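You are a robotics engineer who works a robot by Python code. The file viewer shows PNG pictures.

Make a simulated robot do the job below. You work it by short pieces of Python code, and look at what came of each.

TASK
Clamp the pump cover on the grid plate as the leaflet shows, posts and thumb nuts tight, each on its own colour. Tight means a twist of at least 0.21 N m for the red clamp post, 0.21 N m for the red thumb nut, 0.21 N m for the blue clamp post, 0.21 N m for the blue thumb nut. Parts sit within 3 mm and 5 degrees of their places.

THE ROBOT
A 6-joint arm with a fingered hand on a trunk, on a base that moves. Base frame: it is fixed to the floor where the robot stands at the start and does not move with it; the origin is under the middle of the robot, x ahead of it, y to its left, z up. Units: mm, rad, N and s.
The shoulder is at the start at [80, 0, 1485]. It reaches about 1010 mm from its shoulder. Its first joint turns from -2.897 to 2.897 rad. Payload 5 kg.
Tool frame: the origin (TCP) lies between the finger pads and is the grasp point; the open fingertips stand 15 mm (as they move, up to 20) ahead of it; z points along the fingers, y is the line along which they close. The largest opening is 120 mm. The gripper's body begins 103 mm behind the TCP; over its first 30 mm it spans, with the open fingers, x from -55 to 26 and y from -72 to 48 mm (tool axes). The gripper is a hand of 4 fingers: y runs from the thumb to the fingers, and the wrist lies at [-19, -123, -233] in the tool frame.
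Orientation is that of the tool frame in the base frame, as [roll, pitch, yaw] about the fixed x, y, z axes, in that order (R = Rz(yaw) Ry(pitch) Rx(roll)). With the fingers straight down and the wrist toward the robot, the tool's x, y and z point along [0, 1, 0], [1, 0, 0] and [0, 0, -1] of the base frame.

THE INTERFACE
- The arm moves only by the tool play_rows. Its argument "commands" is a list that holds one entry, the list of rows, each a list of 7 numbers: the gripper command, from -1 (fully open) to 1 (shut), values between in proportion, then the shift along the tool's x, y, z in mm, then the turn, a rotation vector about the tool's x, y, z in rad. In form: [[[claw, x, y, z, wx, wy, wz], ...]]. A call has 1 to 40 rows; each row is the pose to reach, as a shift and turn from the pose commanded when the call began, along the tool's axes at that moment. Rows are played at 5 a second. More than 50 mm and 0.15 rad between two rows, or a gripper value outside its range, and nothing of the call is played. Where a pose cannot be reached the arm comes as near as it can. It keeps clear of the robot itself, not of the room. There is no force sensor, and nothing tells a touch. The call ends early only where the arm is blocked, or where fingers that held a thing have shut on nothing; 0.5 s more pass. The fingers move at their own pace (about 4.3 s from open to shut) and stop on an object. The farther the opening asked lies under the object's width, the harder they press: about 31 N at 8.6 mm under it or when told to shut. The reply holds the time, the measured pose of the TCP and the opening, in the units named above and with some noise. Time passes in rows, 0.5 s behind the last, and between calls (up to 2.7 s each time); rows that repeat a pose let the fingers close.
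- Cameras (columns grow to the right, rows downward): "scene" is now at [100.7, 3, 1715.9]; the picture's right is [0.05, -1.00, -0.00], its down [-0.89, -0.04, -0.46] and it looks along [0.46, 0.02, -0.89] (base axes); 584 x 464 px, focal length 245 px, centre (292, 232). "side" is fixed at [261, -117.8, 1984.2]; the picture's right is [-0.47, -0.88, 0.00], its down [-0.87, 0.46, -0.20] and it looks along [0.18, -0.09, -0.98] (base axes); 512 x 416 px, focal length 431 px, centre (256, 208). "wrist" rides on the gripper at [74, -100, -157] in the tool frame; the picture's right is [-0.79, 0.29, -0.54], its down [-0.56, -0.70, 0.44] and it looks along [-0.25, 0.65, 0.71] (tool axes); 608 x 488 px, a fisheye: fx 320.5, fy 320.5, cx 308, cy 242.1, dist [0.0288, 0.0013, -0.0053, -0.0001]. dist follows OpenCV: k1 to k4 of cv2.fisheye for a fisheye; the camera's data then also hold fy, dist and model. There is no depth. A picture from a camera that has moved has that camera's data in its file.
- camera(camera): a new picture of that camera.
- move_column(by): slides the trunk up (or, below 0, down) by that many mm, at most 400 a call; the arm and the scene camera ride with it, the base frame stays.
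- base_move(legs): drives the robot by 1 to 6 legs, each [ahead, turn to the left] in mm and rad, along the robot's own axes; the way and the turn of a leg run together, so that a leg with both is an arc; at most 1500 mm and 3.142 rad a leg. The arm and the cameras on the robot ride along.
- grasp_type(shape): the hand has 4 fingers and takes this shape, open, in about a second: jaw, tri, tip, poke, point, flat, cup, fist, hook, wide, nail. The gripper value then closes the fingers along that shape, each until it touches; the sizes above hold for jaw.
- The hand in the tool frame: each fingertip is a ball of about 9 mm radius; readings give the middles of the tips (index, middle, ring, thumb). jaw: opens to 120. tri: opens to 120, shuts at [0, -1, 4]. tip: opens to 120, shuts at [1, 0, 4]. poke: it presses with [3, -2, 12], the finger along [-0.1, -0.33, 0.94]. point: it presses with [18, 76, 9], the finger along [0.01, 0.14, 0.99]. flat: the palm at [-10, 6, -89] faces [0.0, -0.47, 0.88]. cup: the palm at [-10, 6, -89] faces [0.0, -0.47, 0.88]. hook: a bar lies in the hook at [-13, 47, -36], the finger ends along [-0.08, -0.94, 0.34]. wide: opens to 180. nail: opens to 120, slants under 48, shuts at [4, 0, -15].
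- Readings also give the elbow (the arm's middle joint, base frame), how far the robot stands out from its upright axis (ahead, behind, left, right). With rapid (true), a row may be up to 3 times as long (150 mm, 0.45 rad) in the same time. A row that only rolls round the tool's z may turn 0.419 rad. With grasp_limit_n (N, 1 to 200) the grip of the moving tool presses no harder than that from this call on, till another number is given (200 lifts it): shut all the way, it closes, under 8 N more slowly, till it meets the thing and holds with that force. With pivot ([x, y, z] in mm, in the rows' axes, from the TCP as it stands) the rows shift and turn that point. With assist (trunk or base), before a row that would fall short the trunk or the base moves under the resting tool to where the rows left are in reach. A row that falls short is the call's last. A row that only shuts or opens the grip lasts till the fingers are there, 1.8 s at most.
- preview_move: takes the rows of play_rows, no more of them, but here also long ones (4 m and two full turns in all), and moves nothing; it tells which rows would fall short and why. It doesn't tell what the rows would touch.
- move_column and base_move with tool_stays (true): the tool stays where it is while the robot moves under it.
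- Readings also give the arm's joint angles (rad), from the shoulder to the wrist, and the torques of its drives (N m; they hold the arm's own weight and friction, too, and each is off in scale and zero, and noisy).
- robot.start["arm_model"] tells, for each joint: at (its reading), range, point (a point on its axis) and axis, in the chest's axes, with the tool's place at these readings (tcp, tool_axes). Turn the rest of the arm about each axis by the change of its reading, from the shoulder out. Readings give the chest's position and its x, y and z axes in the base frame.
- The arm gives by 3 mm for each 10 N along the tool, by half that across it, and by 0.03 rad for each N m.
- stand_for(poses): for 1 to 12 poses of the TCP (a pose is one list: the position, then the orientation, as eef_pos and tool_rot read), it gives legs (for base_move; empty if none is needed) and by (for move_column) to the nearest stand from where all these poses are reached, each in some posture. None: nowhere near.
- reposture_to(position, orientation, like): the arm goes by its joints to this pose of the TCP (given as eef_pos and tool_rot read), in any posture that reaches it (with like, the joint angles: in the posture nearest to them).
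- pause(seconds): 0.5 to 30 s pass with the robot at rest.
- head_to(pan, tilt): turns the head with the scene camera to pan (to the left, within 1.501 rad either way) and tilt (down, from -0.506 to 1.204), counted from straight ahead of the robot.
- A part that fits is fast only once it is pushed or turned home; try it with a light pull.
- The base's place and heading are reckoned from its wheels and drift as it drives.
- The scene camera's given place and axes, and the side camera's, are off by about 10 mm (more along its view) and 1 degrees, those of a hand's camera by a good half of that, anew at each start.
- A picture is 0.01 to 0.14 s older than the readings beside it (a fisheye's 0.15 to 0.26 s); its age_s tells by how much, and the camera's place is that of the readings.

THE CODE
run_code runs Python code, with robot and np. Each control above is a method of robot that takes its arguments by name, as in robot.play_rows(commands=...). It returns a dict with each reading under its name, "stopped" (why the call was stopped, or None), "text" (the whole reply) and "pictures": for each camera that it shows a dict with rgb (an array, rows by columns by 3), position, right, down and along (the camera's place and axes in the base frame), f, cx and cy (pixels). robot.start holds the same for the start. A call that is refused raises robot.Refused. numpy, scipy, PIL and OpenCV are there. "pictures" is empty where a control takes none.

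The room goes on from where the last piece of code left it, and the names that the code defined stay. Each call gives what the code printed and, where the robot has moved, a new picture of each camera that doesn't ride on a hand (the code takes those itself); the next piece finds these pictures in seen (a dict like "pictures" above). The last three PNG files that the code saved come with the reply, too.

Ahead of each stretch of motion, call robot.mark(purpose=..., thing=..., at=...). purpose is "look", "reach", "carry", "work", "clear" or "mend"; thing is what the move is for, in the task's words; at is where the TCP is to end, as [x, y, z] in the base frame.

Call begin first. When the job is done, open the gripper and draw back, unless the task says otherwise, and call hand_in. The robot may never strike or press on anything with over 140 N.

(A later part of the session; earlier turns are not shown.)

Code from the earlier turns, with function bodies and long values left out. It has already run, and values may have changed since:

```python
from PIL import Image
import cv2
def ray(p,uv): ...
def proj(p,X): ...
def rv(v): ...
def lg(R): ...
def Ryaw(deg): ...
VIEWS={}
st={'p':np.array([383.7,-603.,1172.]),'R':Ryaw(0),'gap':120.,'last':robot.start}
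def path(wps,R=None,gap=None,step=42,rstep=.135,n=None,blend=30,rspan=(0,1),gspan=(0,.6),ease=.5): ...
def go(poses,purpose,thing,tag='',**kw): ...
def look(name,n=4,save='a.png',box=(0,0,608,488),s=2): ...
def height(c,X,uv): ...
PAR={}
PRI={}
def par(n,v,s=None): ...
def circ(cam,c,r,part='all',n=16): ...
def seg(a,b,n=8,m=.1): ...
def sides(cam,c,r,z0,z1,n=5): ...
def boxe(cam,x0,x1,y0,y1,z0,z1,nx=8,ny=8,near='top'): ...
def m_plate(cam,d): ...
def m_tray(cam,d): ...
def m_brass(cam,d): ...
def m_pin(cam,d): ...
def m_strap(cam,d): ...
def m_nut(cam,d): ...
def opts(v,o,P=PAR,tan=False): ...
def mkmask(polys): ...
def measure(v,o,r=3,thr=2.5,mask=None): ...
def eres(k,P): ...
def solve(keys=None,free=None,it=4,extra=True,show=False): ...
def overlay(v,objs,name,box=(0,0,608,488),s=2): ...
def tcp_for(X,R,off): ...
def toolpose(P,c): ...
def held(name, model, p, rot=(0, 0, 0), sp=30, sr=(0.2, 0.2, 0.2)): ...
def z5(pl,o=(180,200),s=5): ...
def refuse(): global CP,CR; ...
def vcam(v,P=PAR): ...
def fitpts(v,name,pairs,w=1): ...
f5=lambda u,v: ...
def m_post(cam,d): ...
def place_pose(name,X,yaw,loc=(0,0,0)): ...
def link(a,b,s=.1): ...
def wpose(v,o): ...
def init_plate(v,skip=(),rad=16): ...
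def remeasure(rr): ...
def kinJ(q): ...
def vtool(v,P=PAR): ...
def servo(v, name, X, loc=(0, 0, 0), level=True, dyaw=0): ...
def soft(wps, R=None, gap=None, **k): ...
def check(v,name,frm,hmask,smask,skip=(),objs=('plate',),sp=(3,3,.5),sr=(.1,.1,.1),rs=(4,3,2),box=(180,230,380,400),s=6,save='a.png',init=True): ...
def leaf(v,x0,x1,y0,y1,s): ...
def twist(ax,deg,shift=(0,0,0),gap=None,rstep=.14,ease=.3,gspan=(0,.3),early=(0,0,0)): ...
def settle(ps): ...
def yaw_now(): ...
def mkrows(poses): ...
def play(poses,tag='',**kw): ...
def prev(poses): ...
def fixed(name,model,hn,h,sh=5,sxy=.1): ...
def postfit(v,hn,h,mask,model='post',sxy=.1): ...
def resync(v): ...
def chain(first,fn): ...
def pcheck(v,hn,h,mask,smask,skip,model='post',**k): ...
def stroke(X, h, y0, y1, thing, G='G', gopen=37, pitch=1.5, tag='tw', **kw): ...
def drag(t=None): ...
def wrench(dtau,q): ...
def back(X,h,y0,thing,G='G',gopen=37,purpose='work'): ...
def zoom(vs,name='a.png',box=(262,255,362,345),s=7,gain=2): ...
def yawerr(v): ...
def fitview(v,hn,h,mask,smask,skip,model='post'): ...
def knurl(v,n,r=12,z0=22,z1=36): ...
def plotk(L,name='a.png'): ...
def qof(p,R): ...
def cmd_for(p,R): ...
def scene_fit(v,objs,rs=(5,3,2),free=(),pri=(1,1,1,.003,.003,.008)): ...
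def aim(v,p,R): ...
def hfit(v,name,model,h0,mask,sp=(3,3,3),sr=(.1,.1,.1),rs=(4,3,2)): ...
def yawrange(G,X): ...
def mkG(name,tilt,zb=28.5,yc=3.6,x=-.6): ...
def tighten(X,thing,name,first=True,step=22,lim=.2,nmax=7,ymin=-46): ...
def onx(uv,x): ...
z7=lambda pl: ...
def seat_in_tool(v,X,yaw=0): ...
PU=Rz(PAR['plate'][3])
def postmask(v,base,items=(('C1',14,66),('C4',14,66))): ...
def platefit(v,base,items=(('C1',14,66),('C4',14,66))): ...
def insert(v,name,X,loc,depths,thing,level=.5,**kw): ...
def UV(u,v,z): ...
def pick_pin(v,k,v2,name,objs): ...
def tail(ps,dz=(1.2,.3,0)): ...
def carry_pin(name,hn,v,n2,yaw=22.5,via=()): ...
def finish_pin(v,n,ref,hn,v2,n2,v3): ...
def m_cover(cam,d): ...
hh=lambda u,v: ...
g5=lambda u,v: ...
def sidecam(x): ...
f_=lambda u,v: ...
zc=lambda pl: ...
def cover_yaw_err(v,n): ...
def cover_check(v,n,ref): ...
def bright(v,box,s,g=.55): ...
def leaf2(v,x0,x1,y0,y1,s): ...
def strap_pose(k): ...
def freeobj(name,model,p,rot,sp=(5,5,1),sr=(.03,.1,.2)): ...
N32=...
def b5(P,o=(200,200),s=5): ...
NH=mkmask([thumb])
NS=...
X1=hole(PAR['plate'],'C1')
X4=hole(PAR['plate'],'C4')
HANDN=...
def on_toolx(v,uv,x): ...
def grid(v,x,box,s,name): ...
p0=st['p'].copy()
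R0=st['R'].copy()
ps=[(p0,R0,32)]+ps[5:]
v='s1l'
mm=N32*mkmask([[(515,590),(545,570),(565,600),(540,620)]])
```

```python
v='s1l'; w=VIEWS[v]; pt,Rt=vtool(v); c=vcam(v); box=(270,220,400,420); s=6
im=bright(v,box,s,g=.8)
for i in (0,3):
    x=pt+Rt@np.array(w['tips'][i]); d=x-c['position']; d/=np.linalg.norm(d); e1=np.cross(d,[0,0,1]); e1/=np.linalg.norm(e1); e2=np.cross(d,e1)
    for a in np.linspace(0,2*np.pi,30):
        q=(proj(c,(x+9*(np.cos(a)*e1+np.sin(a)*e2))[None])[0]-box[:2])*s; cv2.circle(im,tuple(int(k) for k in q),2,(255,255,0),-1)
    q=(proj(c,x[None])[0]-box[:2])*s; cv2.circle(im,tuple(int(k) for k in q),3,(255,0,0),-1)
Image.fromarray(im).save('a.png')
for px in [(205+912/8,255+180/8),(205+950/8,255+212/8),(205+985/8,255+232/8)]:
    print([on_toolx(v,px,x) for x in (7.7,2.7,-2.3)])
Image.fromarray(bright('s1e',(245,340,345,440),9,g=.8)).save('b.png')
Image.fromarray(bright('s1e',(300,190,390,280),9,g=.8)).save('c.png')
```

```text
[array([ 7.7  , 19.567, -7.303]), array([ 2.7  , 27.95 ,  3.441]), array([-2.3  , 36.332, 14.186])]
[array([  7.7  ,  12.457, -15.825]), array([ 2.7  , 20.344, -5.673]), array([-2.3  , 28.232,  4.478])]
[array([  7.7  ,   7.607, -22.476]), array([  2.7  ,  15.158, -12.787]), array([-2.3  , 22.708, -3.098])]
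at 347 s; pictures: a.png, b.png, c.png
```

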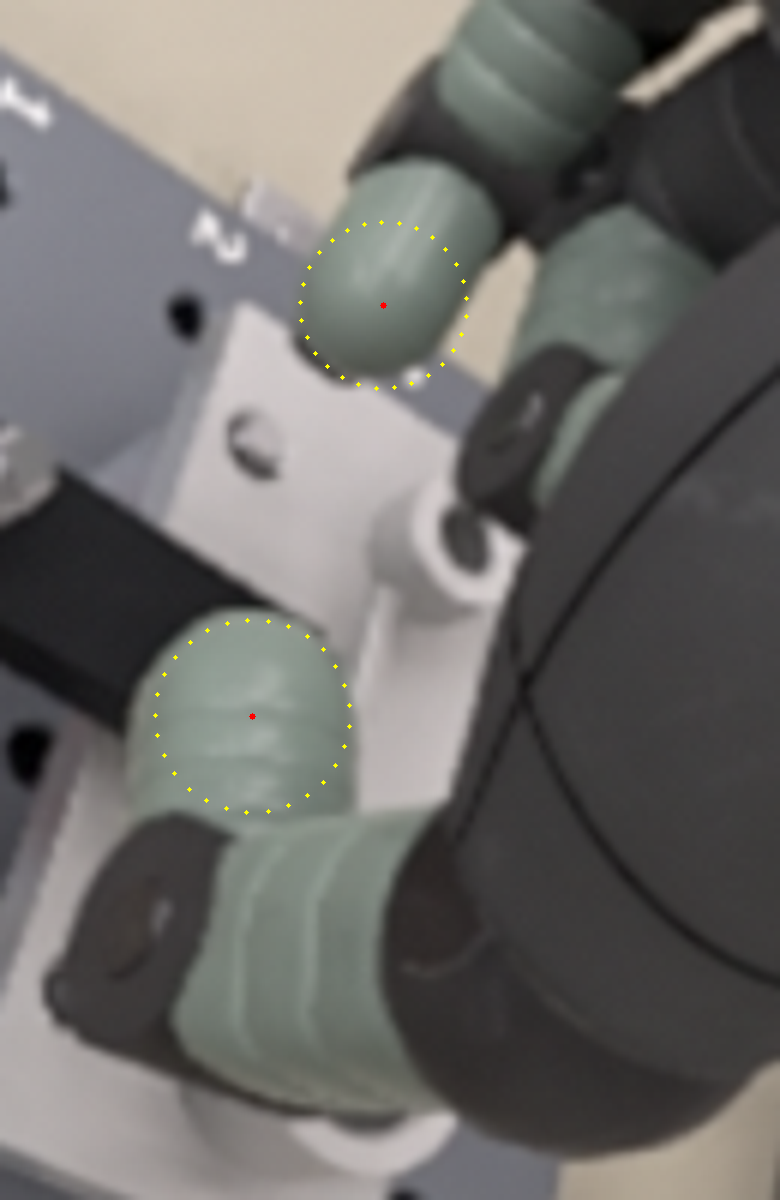

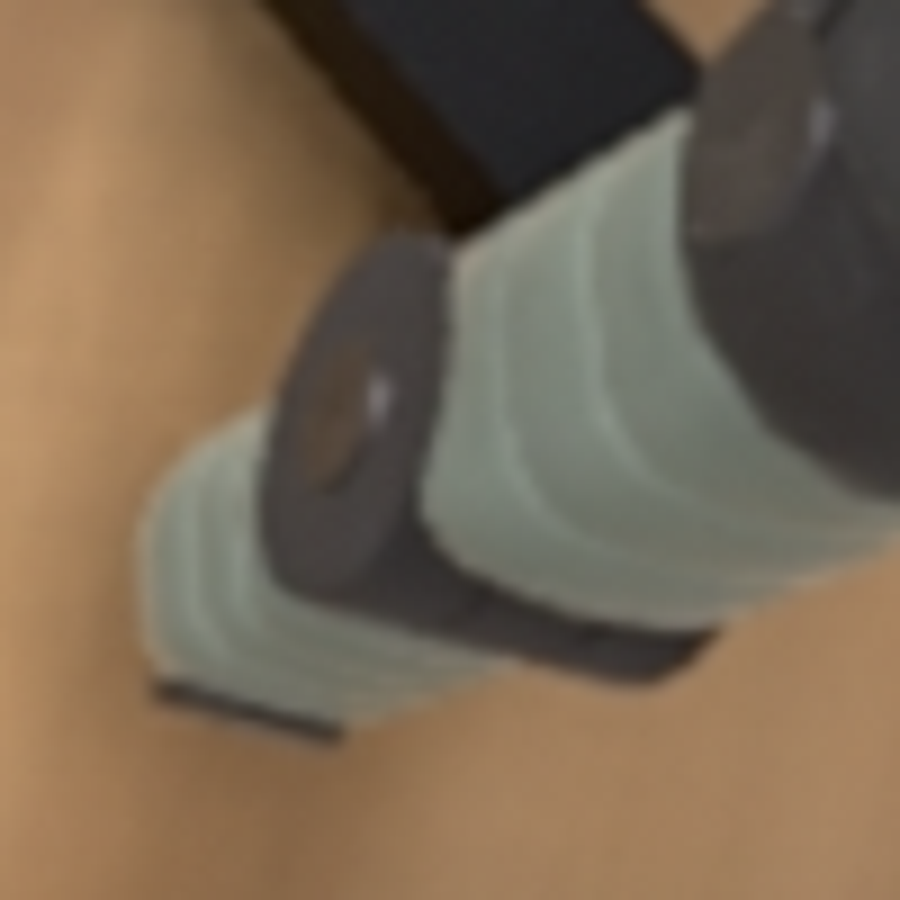

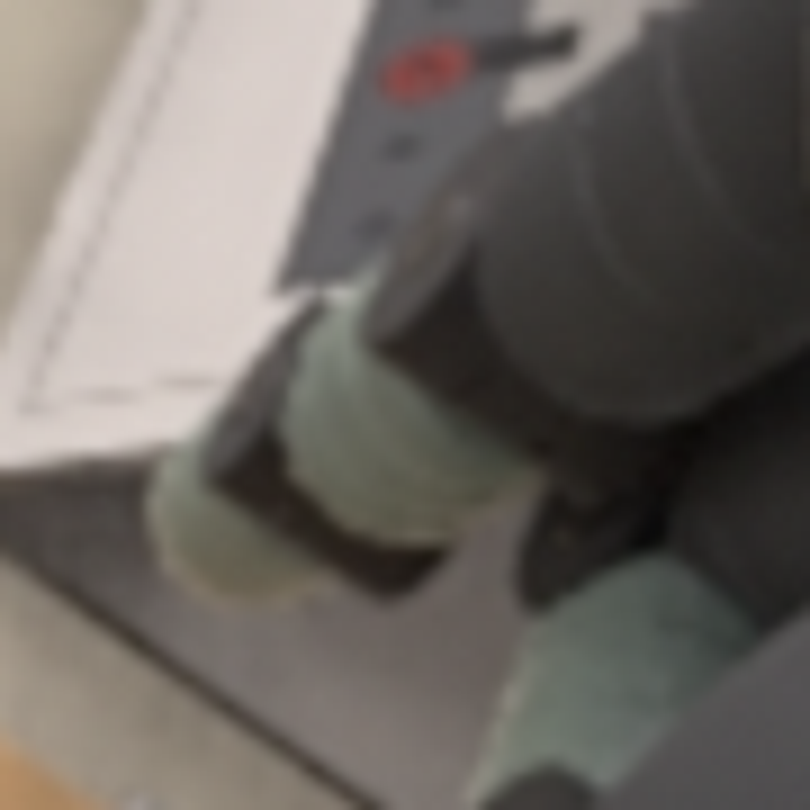

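```python
po,Ro=strap_pose('s2'); Xc=po+Ro@np.array([21.5,0,0.]); y2=np.degrees(PAR['s2'][2])-90
RG2=Ryaw(y2)@rv([.03,0,0]); print(RG2[:,1])
pG2=Xc-RG2@np.array([3.6,-1.3,-4.6])
p,R=cmd_for(pG2+[0,0,21],RG2)
ps=path([UV(360,-300,958),UV(500,-520,935),p],y2-yaw_now(),32,blend=60,rspan=(0,.97))
dR=lg(R@ps[-1][1].T); ps=[(a,rv(dR*(i+1)/len(ps))@b,g) for i,(a,b,g) in enumerate(ps)]
ps=tail(ps); print(len(ps),prev(ps))
r=go(ps,'reach','black strap for the blue post','hov')
v='s2a'; look(v)
```

```text
[ 0.376 -0.926 -0.03 ]
33 every row is in reach
hov t 353.9 pos [ 702.7 -317.5  899.1] err [ 0.106 -0.166  2.124] rerr [-5. -1.  5.] gap 32.3 stop None
    tips [[2.7, 25.2, -14.8], [-11.4, -4.4, -55.6], [-33.0, -8.1, -65.4], [2.8, -26.0, -16.0]] tq [-0.12, 17.09, 2.33, 9.39, -1.31, -0.01, -0.26]
s2a cam in read [  73.658  -98.977 -157.814] [-0.608  0.837  2.454] in cmd [  73.443 -100.032 -159.313] [-0.609  0.844  2.448]
at 354 s; pictures: scene, side, a.png
```

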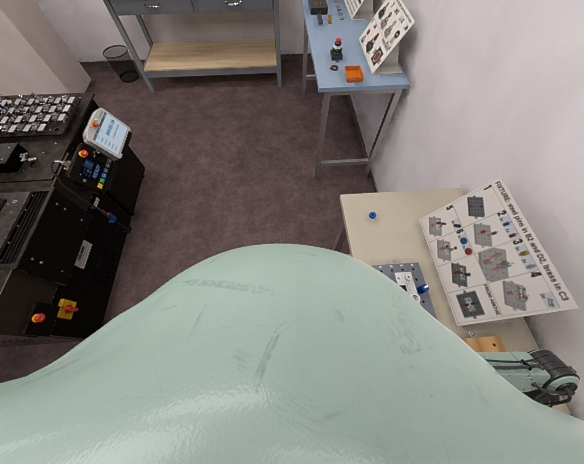

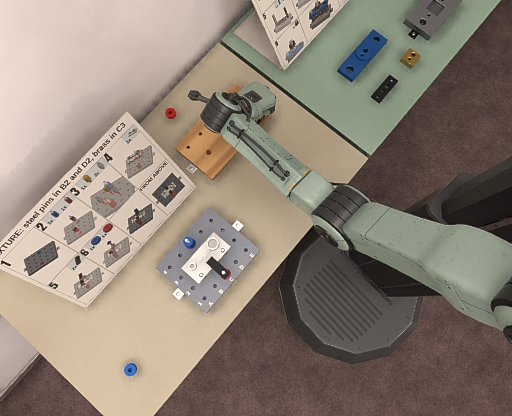

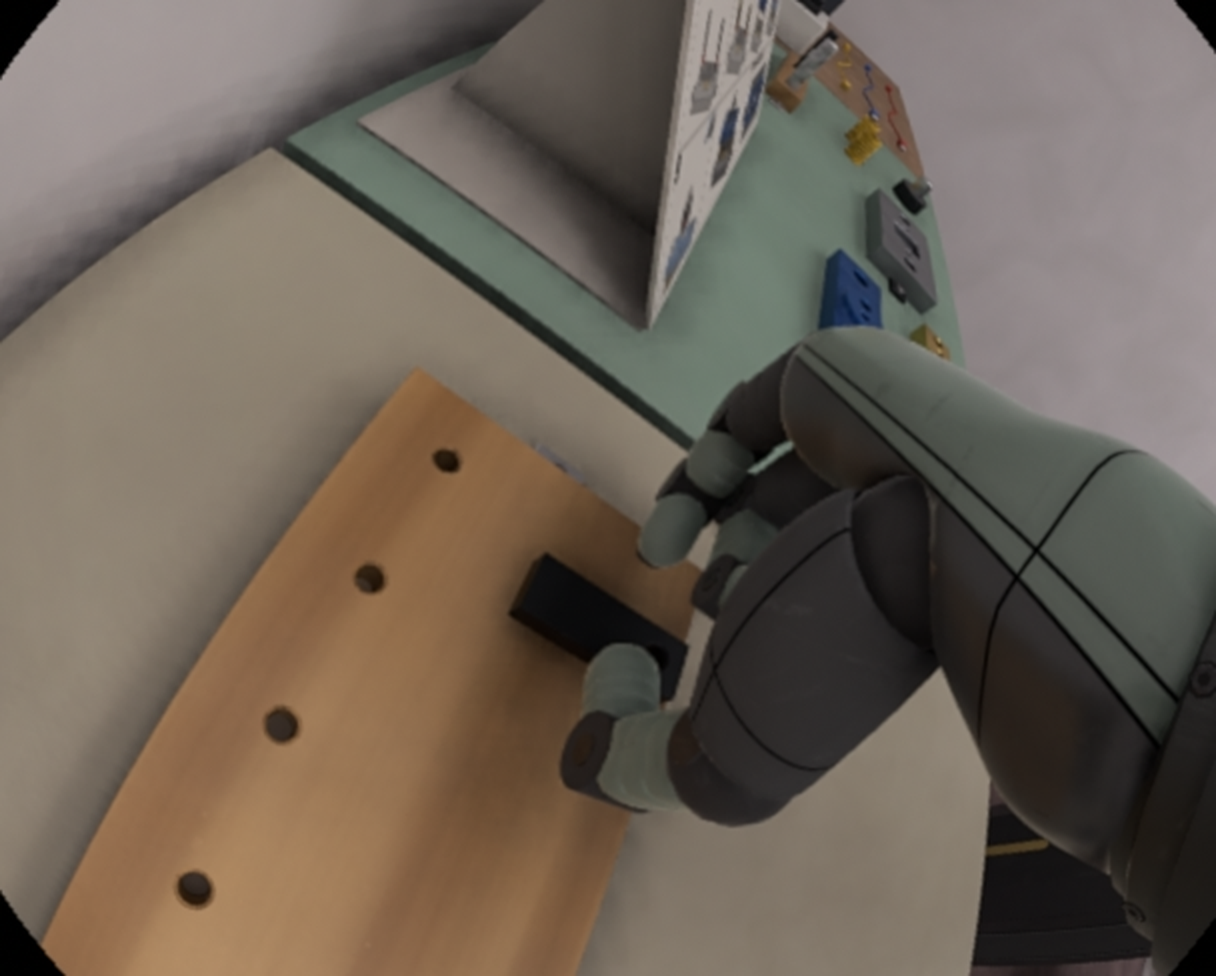

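```python
VIEWS[v]['mask']=N32
print(PAR['s2'],PRI['s2'])
scene_fit(v,['tray','pin2_h','bpost_h','brass_h','rpost_h','s2'],rs=(6,4,2))
for rr in (3,2): measure(v,'s2',rr); solve([(v,'s2')],['s2'],extra=False)
print(PAR['s2'])
overlay(v,['tray','pin2_h','bpost_h','brass_h','rpost_h','s2'],'a.png',(20,160,380,488),3)
overlay(v,['s2'],'b.png',(240,255,370,375),8)
```

```text
[ 684.593 -323.436    0.385] (array([ 685.  , -323.  ,    0.39]), array([100., 100., 100.]))
s2a d [ 0.502  0.005  0.287  0.006 -0.003 -0.003] true-cmd [-0.449 -0.751  0.167] [ 0.001 -0.003  0.002] res {'tray': 0.1, 'pin2_h': 0.41, 'bpost_h': 0.44, 'brass_h': 0.27, 'rpost_h': 0.44, 's2': 0.09}
[ 684.485 -323.405    0.381]
at 354 s; pictures: a.png, b.png
```

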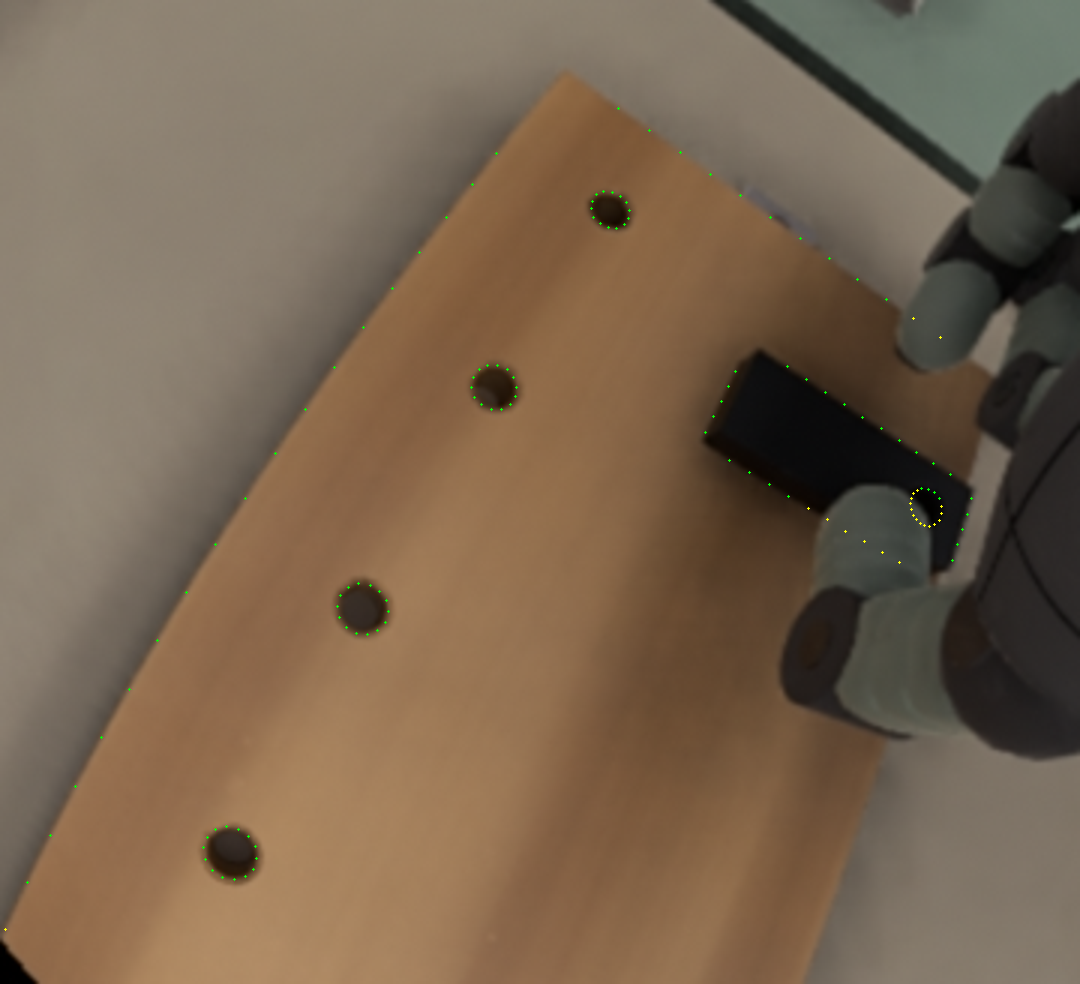

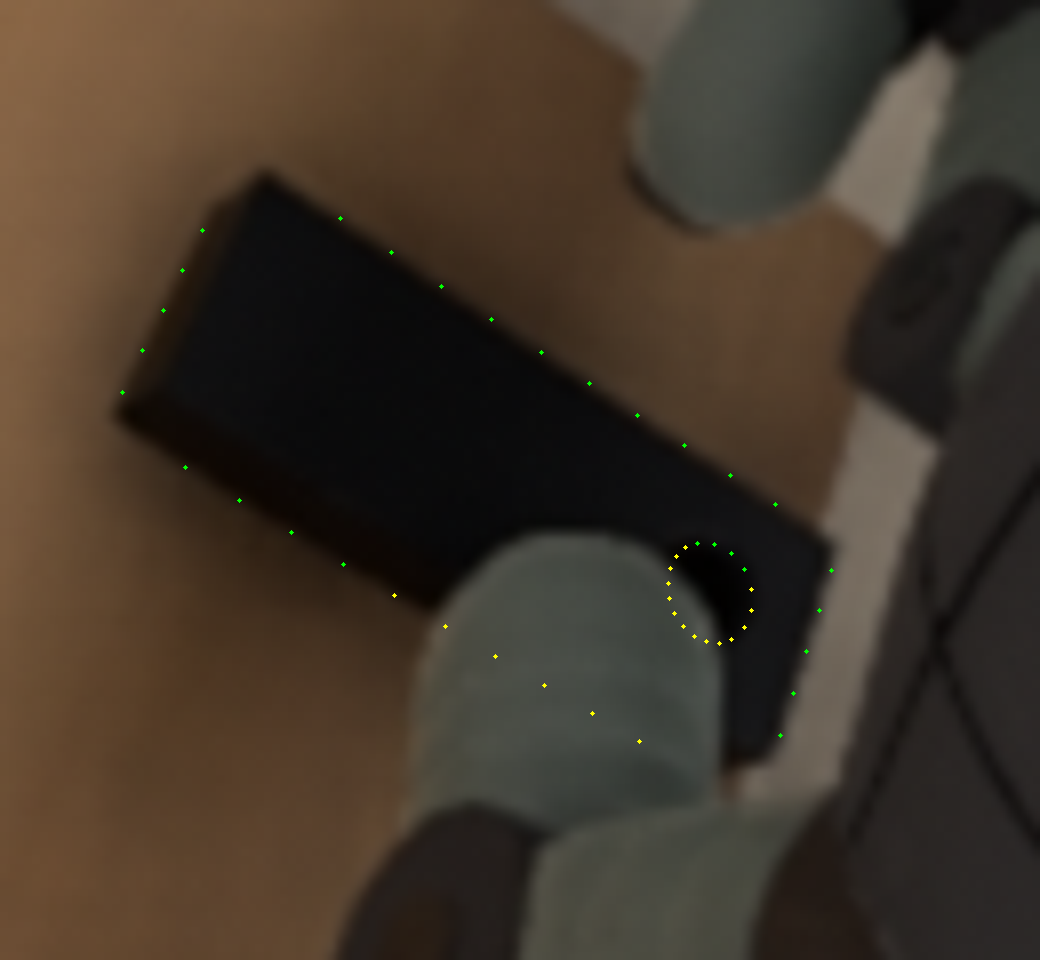

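```python
pc,Rc=aim(v,pG2-[0,0,1.0],RG2); print(pc)
ps=soft([pc],Rc,32,n=3)+[(pc,Rc,0)]
r=go(ps,'reach','black strap for the blue post','grip',grasp_limit_n=6)
v='s2b'; look(v,box=(200,200,420,420),s=5); VIEWS[v]['mask']=NS
scene_fit(v,['tray','pin2_h','bpost_h','brass_h','rpost_h'],rs=(6,4,2))
pt,Rt=vtool(v); po,Ro=strap_pose('s2'); h0=np.r_[Rt.T@(po-pt),0,-.03,np.pi/2]; print(h0)
hfit(v,'hs2','strap',h0,NH,sp=(1,1,1),sr=(.05,.05,.05))
po,Ro=wpose(v,'hs2')
for i in (0,3): x=pt+Rt@np.array(VIEWS[v]['tips'][i]); print('tip',x,'in strap',Ro.T@(x-po))
overlay(v,['hs2'],'b.png',(240,240,380,370),7)
```

```text
[ 702.065 -317.031  875.718]
grip t 356.4 pos [ 702.6 -317.7  877.8] err [ 0.535 -0.669  2.082] rerr [-4. -6.  4.] gap 18.4 stop None
    tips [[3.6, 16.5, -15.2], [-11.2, -4.7, -61.5], [-32.6, -7.6, -70.7], [4.2, -20.3, -16.5]] tq [-0.71, 17.3, 3.41, 7.37, -0.86, -0.13, -0.55]
s2b cam in read [  74.085  -99.638 -158.324] [-0.608  0.837  2.453] in cmd [  73.315 -100.036 -160.167] [-0.603  0.846  2.451]
s2b d [ 0.65  -0.287  0.552  0.006  0.    -0.004] true-cmd [ 0.12  -1.206  0.666] [ 0.002 -0.004  0.001] res {'tray': 0.13, 'pin2_h': 0.33, 'bpost_h': 0.37, 'brass_h': 0.18, 'rpost_h': 0.33}
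[-18.334  -2.036  -5.111   0.     -0.03    1.571]
hs2 [-18.032   0.464  -5.103   0.031  -0.021   1.64 ] world [ 685.707 -325.606  881.438] [-0.027 -0.022  0.999] res 0.15042102344542985
tip [ 711.882 -332.601  891.078] in strap [ 20.757 -17.713   9.078]
tip [ 698.597 -298.339  893.506] in strap [23.953 18.919 11.12 ]
at 356 s; pictures: scene, side, a.png, b.png
```

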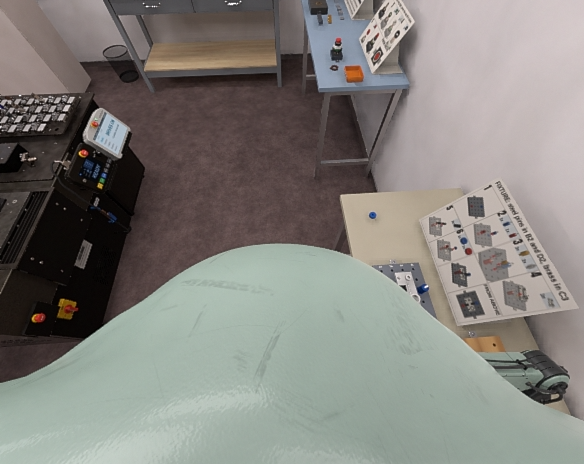

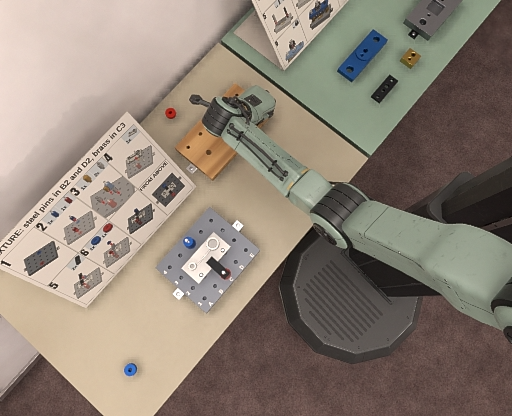

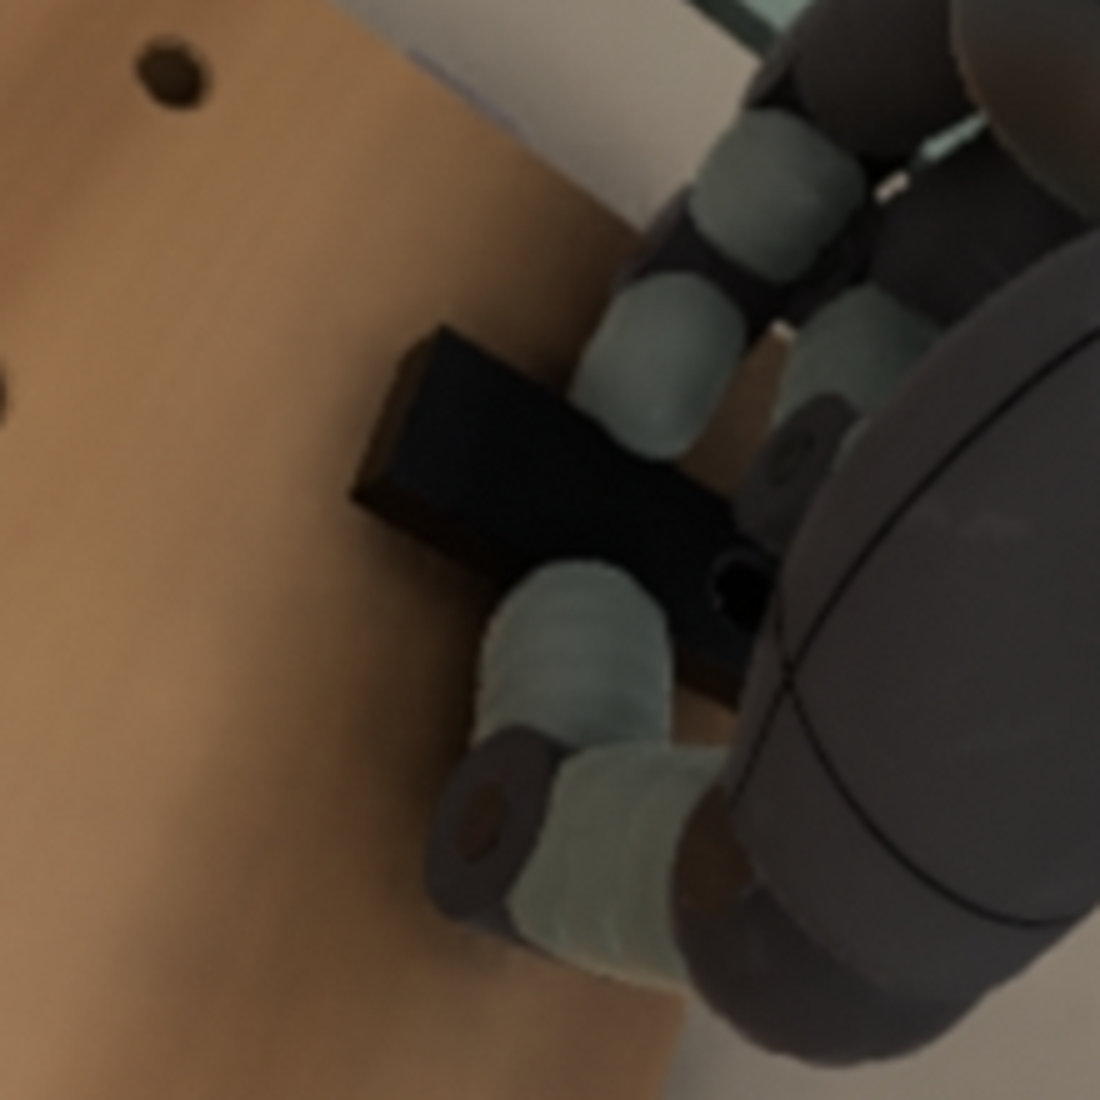

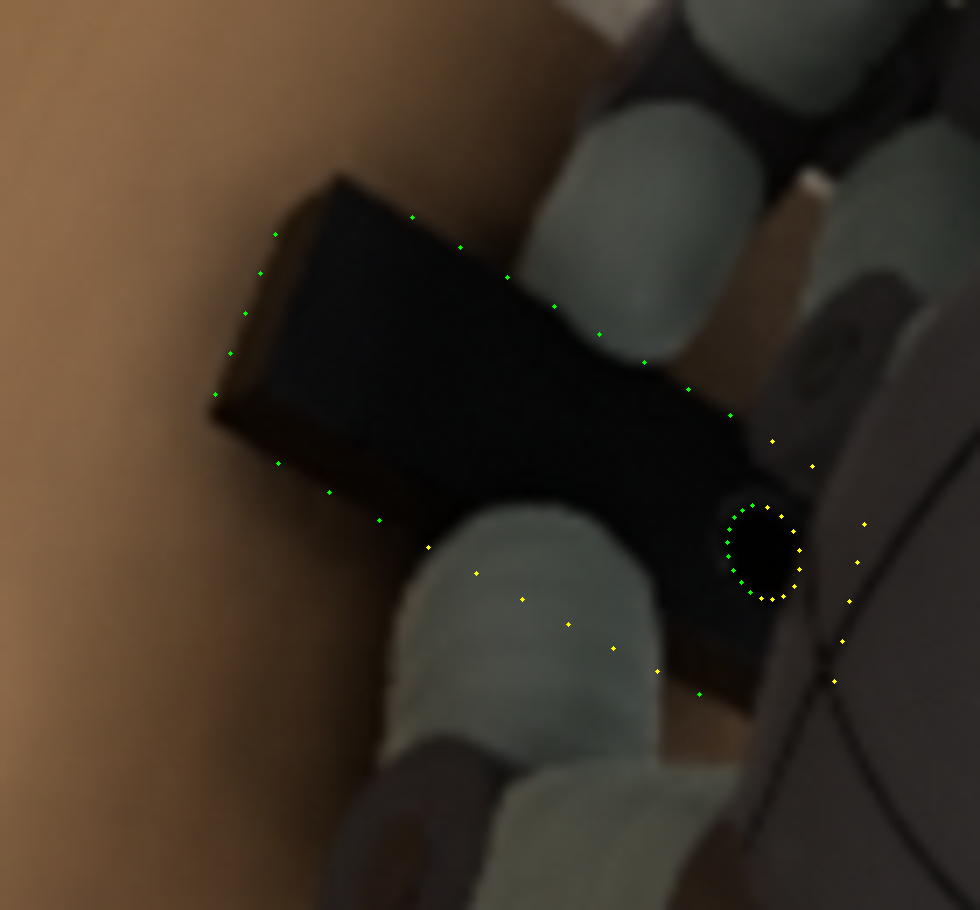

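```python
p0=st['p'].copy()
ps=[(p0+[0,0,d],st['R'],0) for d in (4,10,17,22,23)]
r=go(ps,'carry','black strap for the blue post','lift')
v='s2c'; look(v,box=(200,200,420,420),s=5); VIEWS[v]['mask']=NS
scene_fit(v,['tray','pin2_h','bpost_h','brass_h','rpost_h'],rs=(6,4,2))
hfit(v,'hs2','strap',PAR['hs2'].copy(),NH,sp=(1,1,1),sr=(.05,.05,.05))
overlay(v,['hs2'],'b.png',(240,240,380,370),7)
```

```text
lift t 357.8 pos [ 703.  -318.2  899.6] err [ 0.935 -1.169  0.882] rerr [-4. -5.  4.] gap 17.6 stop None
    tips [[6.3, 17.7, -15.2], [-11.4, -3.2, -68.8], [-32.4, -5.0, -78.7], [4.2, -20.3, -16.5]] tq [-1.4, 18.01, 2.33, 7.74, -1.42, -0.01, -0.4]
s2c cam in read [  75.119 -100.456 -158.778] [-0.606  0.836  2.453] in cmd [  74.693 -100.209 -159.365] [-0.602  0.845  2.449]
s2c d [-1.324 -0.385 -0.279  0.004  0.    -0.006] true-cmd [-0.932 -1.132 -1.207] [ 0.001 -0.003  0.   ] res {'tray': 0.2, 'pin2_h': 0.22, 'bpost_h': 0.44, 'brass_h': 0.19, 'rpost_h': 0.42}
hs2 [-18.302  -0.131  -5.274  -0.004   0.02    1.627] world [ 684.183 -325.073  902.776] [ 0.022 -0.045  0.999] res 0.13238375815202888
at 358 s; pictures: scene, side, a.png, b.png
```

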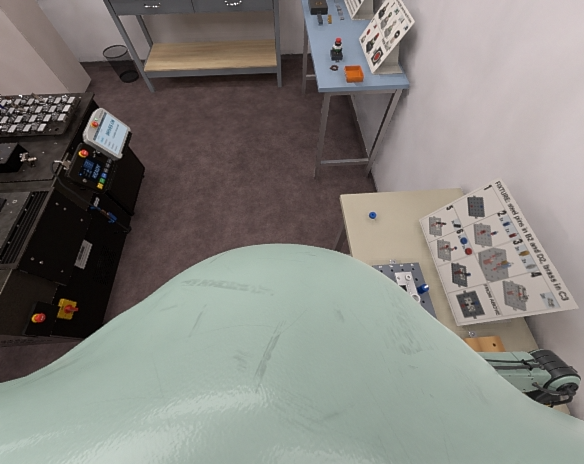

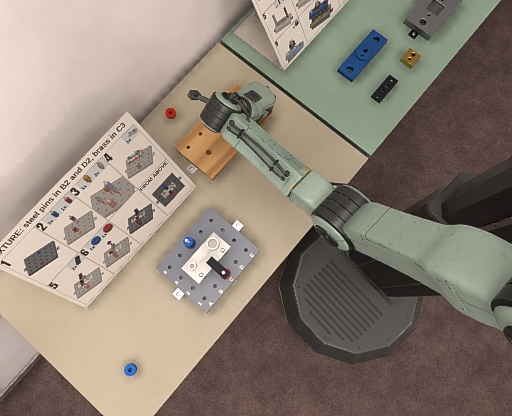

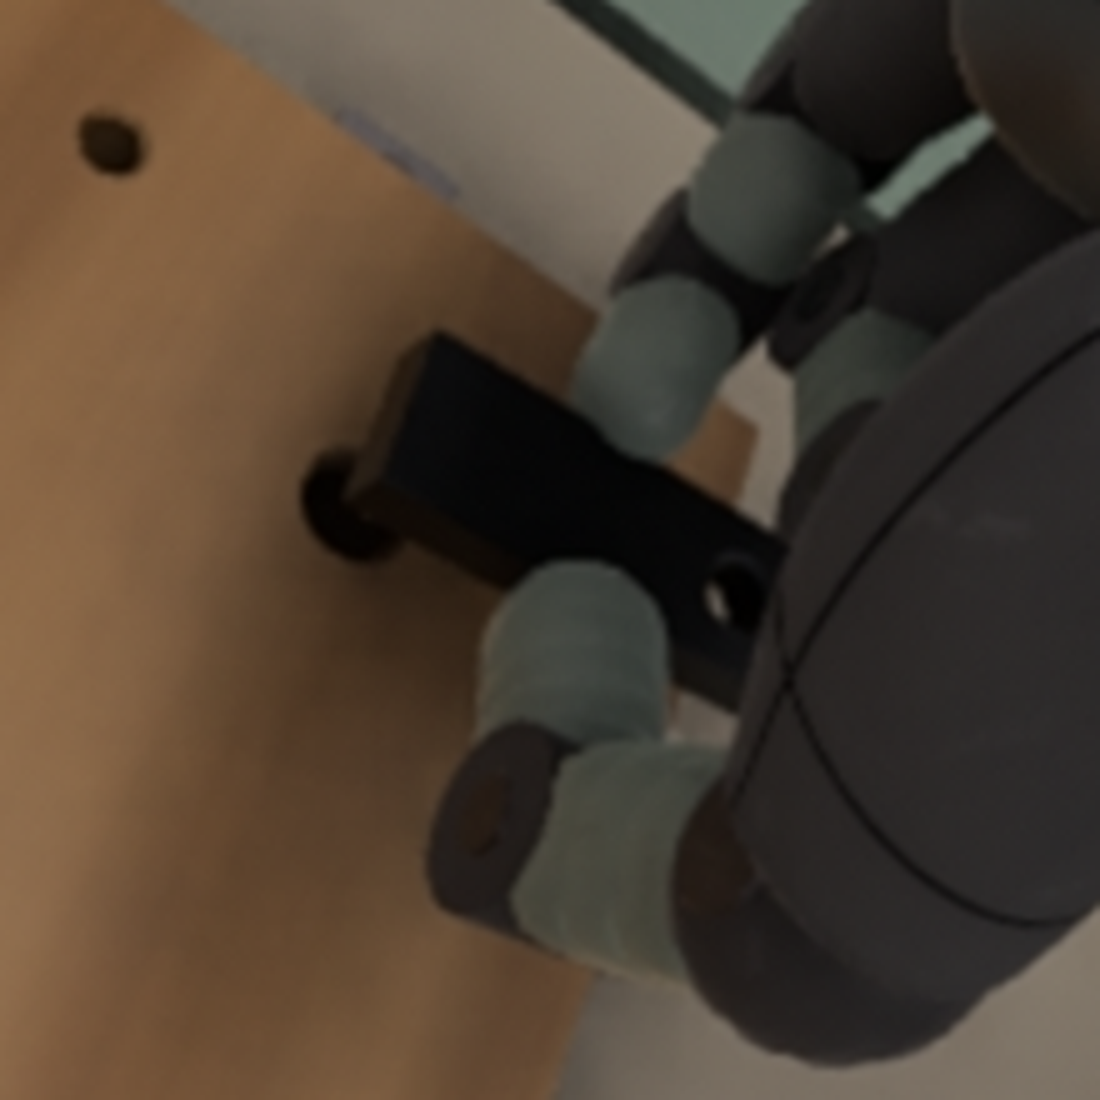

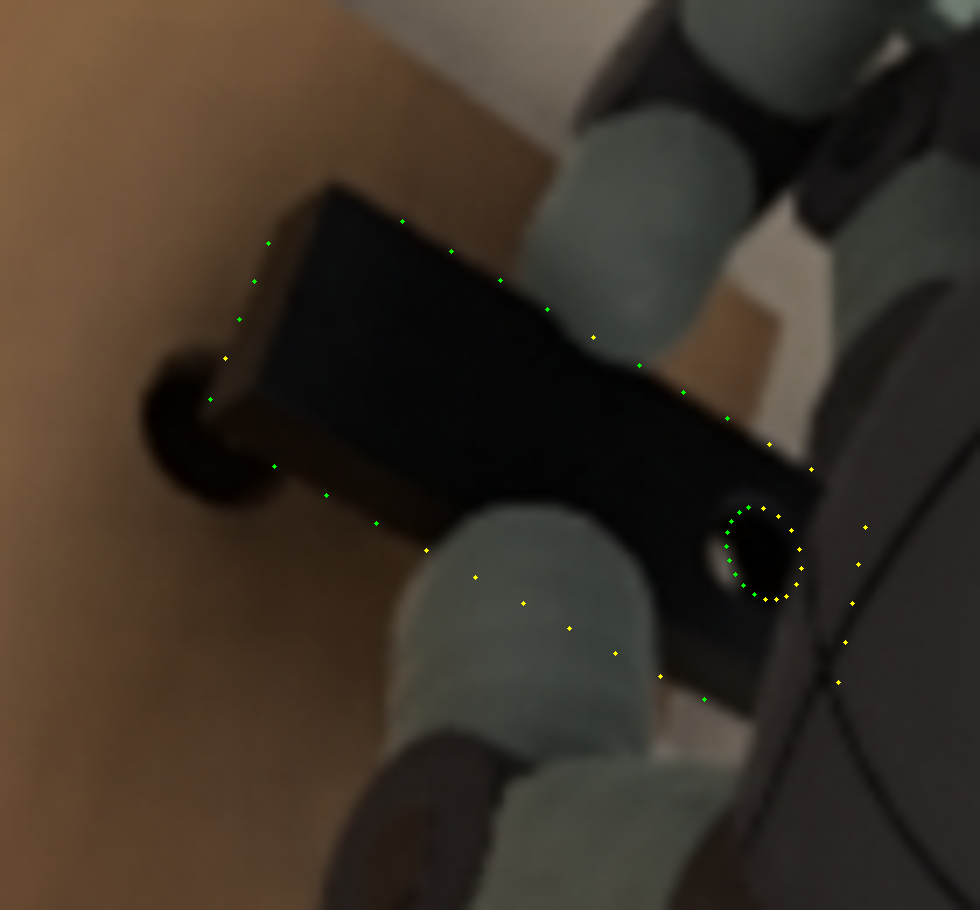

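```python
PAR['hs2'][3:5]=[0.005,0.0]
yw=np.degrees(PAR['plate'][3]+np.pi-PAR['hs2'][5])
p,R=cmd_for(*place_pose('hs2',X4+[0,0,66.7+7],yw)); print(p,yw)
def turnpath(wps,R,dyaw,gap,**k):
    ps=path(wps,dyaw,gap,**k); dR=lg(R@ps[-1][1].T)
    return [(a,rv(dR*(i+1)/len(ps))@b,g) for i,(a,b,g) in enumerate(ps)]
ps=tail(turnpath([UV(505,-520,935),UV(420,-320,960),p+UV(3,-35,7),p],R,yw-yaw_now(),0,blend=50,rspan=(0,.95)))
print(len(ps))
r=go(ps,'carry','black strap for the blue post','carry')
v='s2d'; look(v)
```

```text
[449.862 -23.373 946.101] 108.83046064503355
34
carry t 364.7 pos [450.7 -23.5 945. ] err [ 0.838 -0.127  1.899] rerr [-0. -3.  3.] gap 17.6 stop None
    tips [[3.9, 16.2, -15.3], [-10.8, -2.3, -68.6], [-32.4, -5.0, -78.7], [4.3, -20.2, -17.1]] tq [-0.7, 14.05, 1.64, 9.47, 1.66, 0.22, -0.32]
s2d cam in read [  73.875 -100.481 -157.662] [-0.608  0.843  2.454] in cmd [  73.326 -100.863 -159.461] [-0.61  0.84  2.45]
at 365 s; pictures: scene, side, a.png
```

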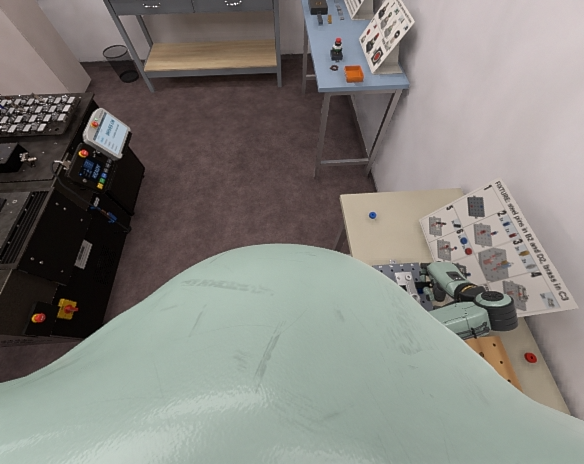

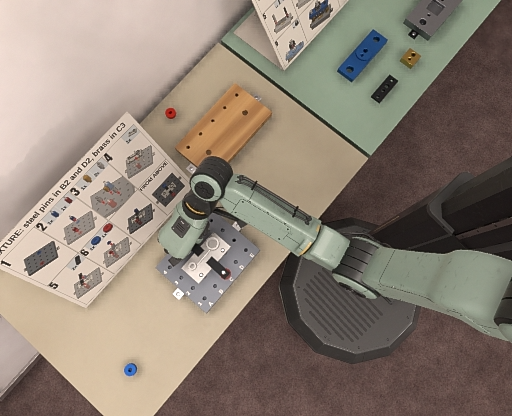

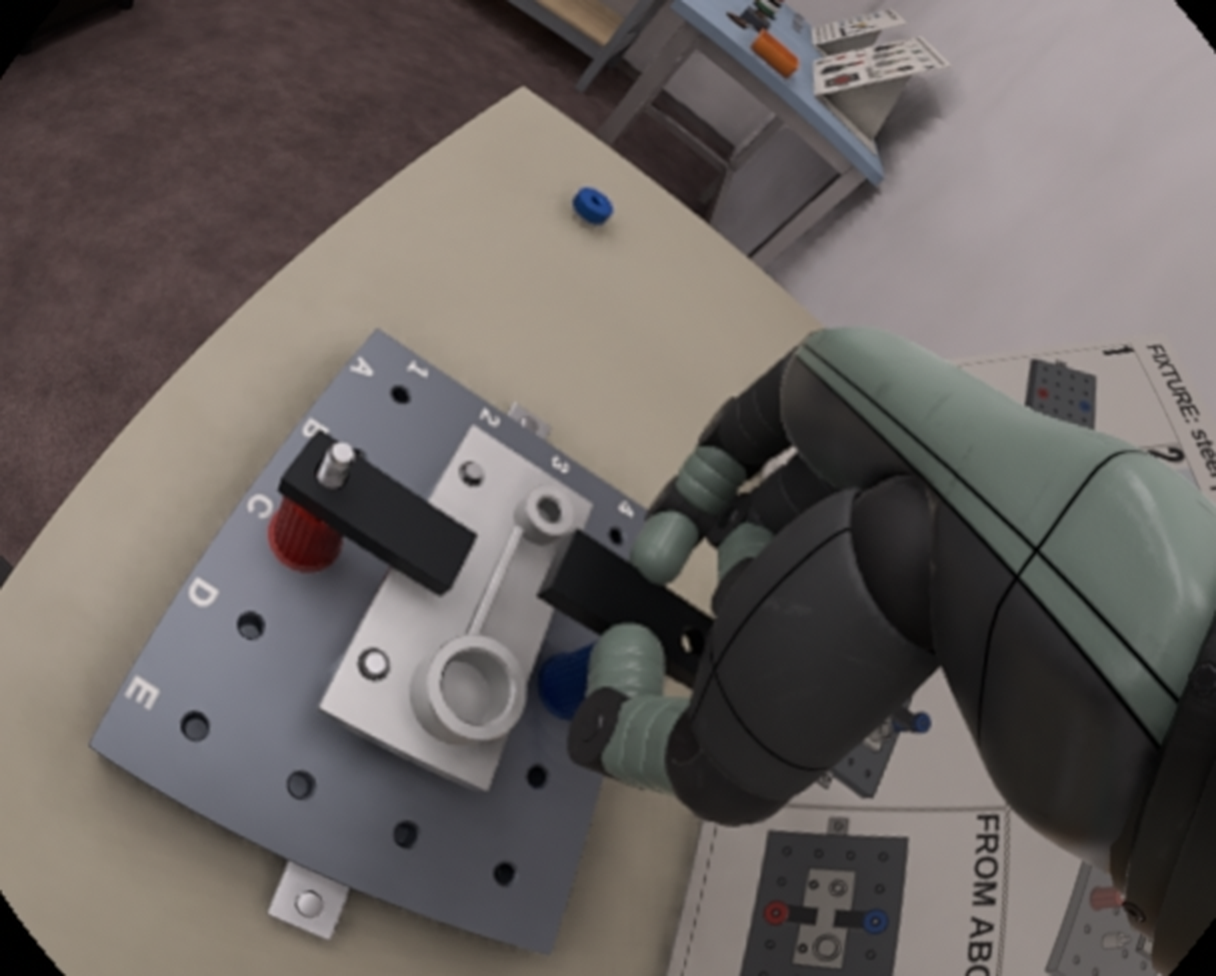

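```python
VIEWS[v]['mask']=mkmask([HANDN,[(530,600),(575,520),(720,590),(700,700)],[(312,710),(470,418),(600,495),(495,800)],[(270,485),(318,422),(485,535),(442,602)],[(262,540),(280,490),(350,535),(310,580)],[(530,680),(590,635),(590,730),(550,720)]])
scene_fit(v,['plate'])
hfit(v,'hs2','strap_o',PAR['hs2'].copy(),NH*mkmask([[(630,540),(690,540),(675,590),(635,575)]]),sp=(1,1,.7),sr=(.02,.02,.05))
mm=mkmask([[(315,440),(355,435),(360,470),(330,495)]])
PRI['sr'][1][:]=[1,1,.5,.003,.003,.1]
for rr in (3,2,2): measure(v,'sr',rr,mask=mm); solve([(v,'sr')],['sr'],extra=False)
print('red',PU.T@(PAR['sr'][:3]-X1),np.degrees(PAR['sr'][5]-PAR['plate'][3]))
overlay(v,['hs2','plate','wC1','wC4','sr'],'a.png',(100,150,400,450),4)
def holes_ov(v,o,box,s,name,rs=((4.5,.8),(4.5,8.8),(5.5,9.6))):
    im=bright(v,box,s); po,Ro=wpose(v,o); c=vcam(v); a=np.linspace(0,2*np.pi,28)
    for (r_,z),col in zip(rs,[(255,0,0),(0,255,0),(255,255,0)]):
        for q in (proj(c,po+np.c_[r_*np.cos(a),r_*np.sin(a),0*a+z]@Ro.T)-box[:2])*s: cv2.circle(im,tuple(int(k) for k in q),1,col,-1)
    for q in (opts(v,o)-box[:2])*s: cv2.circle(im,tuple(int(k) for k in q),2,(0,255,255),-1)
    Image.fromarray(im).save(name)
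holes_ov(v,'hs2',(260,255,370,355),10,'b.png')
holes_ov('s1i','hs1',(260,250,370,350),10,'c.png')
print(PU.T@(wpose(v,'hs2')[0]-X4),PU.T@wpose(v,'hs2')[1][:,0])
```

```text
s2d d [-0.782  0.555  0.381 -0.004 -0.     0.004] true-cmd [-0.697 -0.172  0.37 ] [-0.004  0.     0.004] res {'plate': 0.41}
hs2 [-17.834  -0.846  -4.933   0.013   0.005   1.593] world [466.247 -18.462 948.516] [0.003 0.011 1.   ] res 0.06845484876377195
red [-1.183  0.949 41.609] -1.2871450009833592
[-0.348 -0.487 72.602] [-1.     0.027  0.007]
at 365 s; pictures: a.png, b.png, c.png
```

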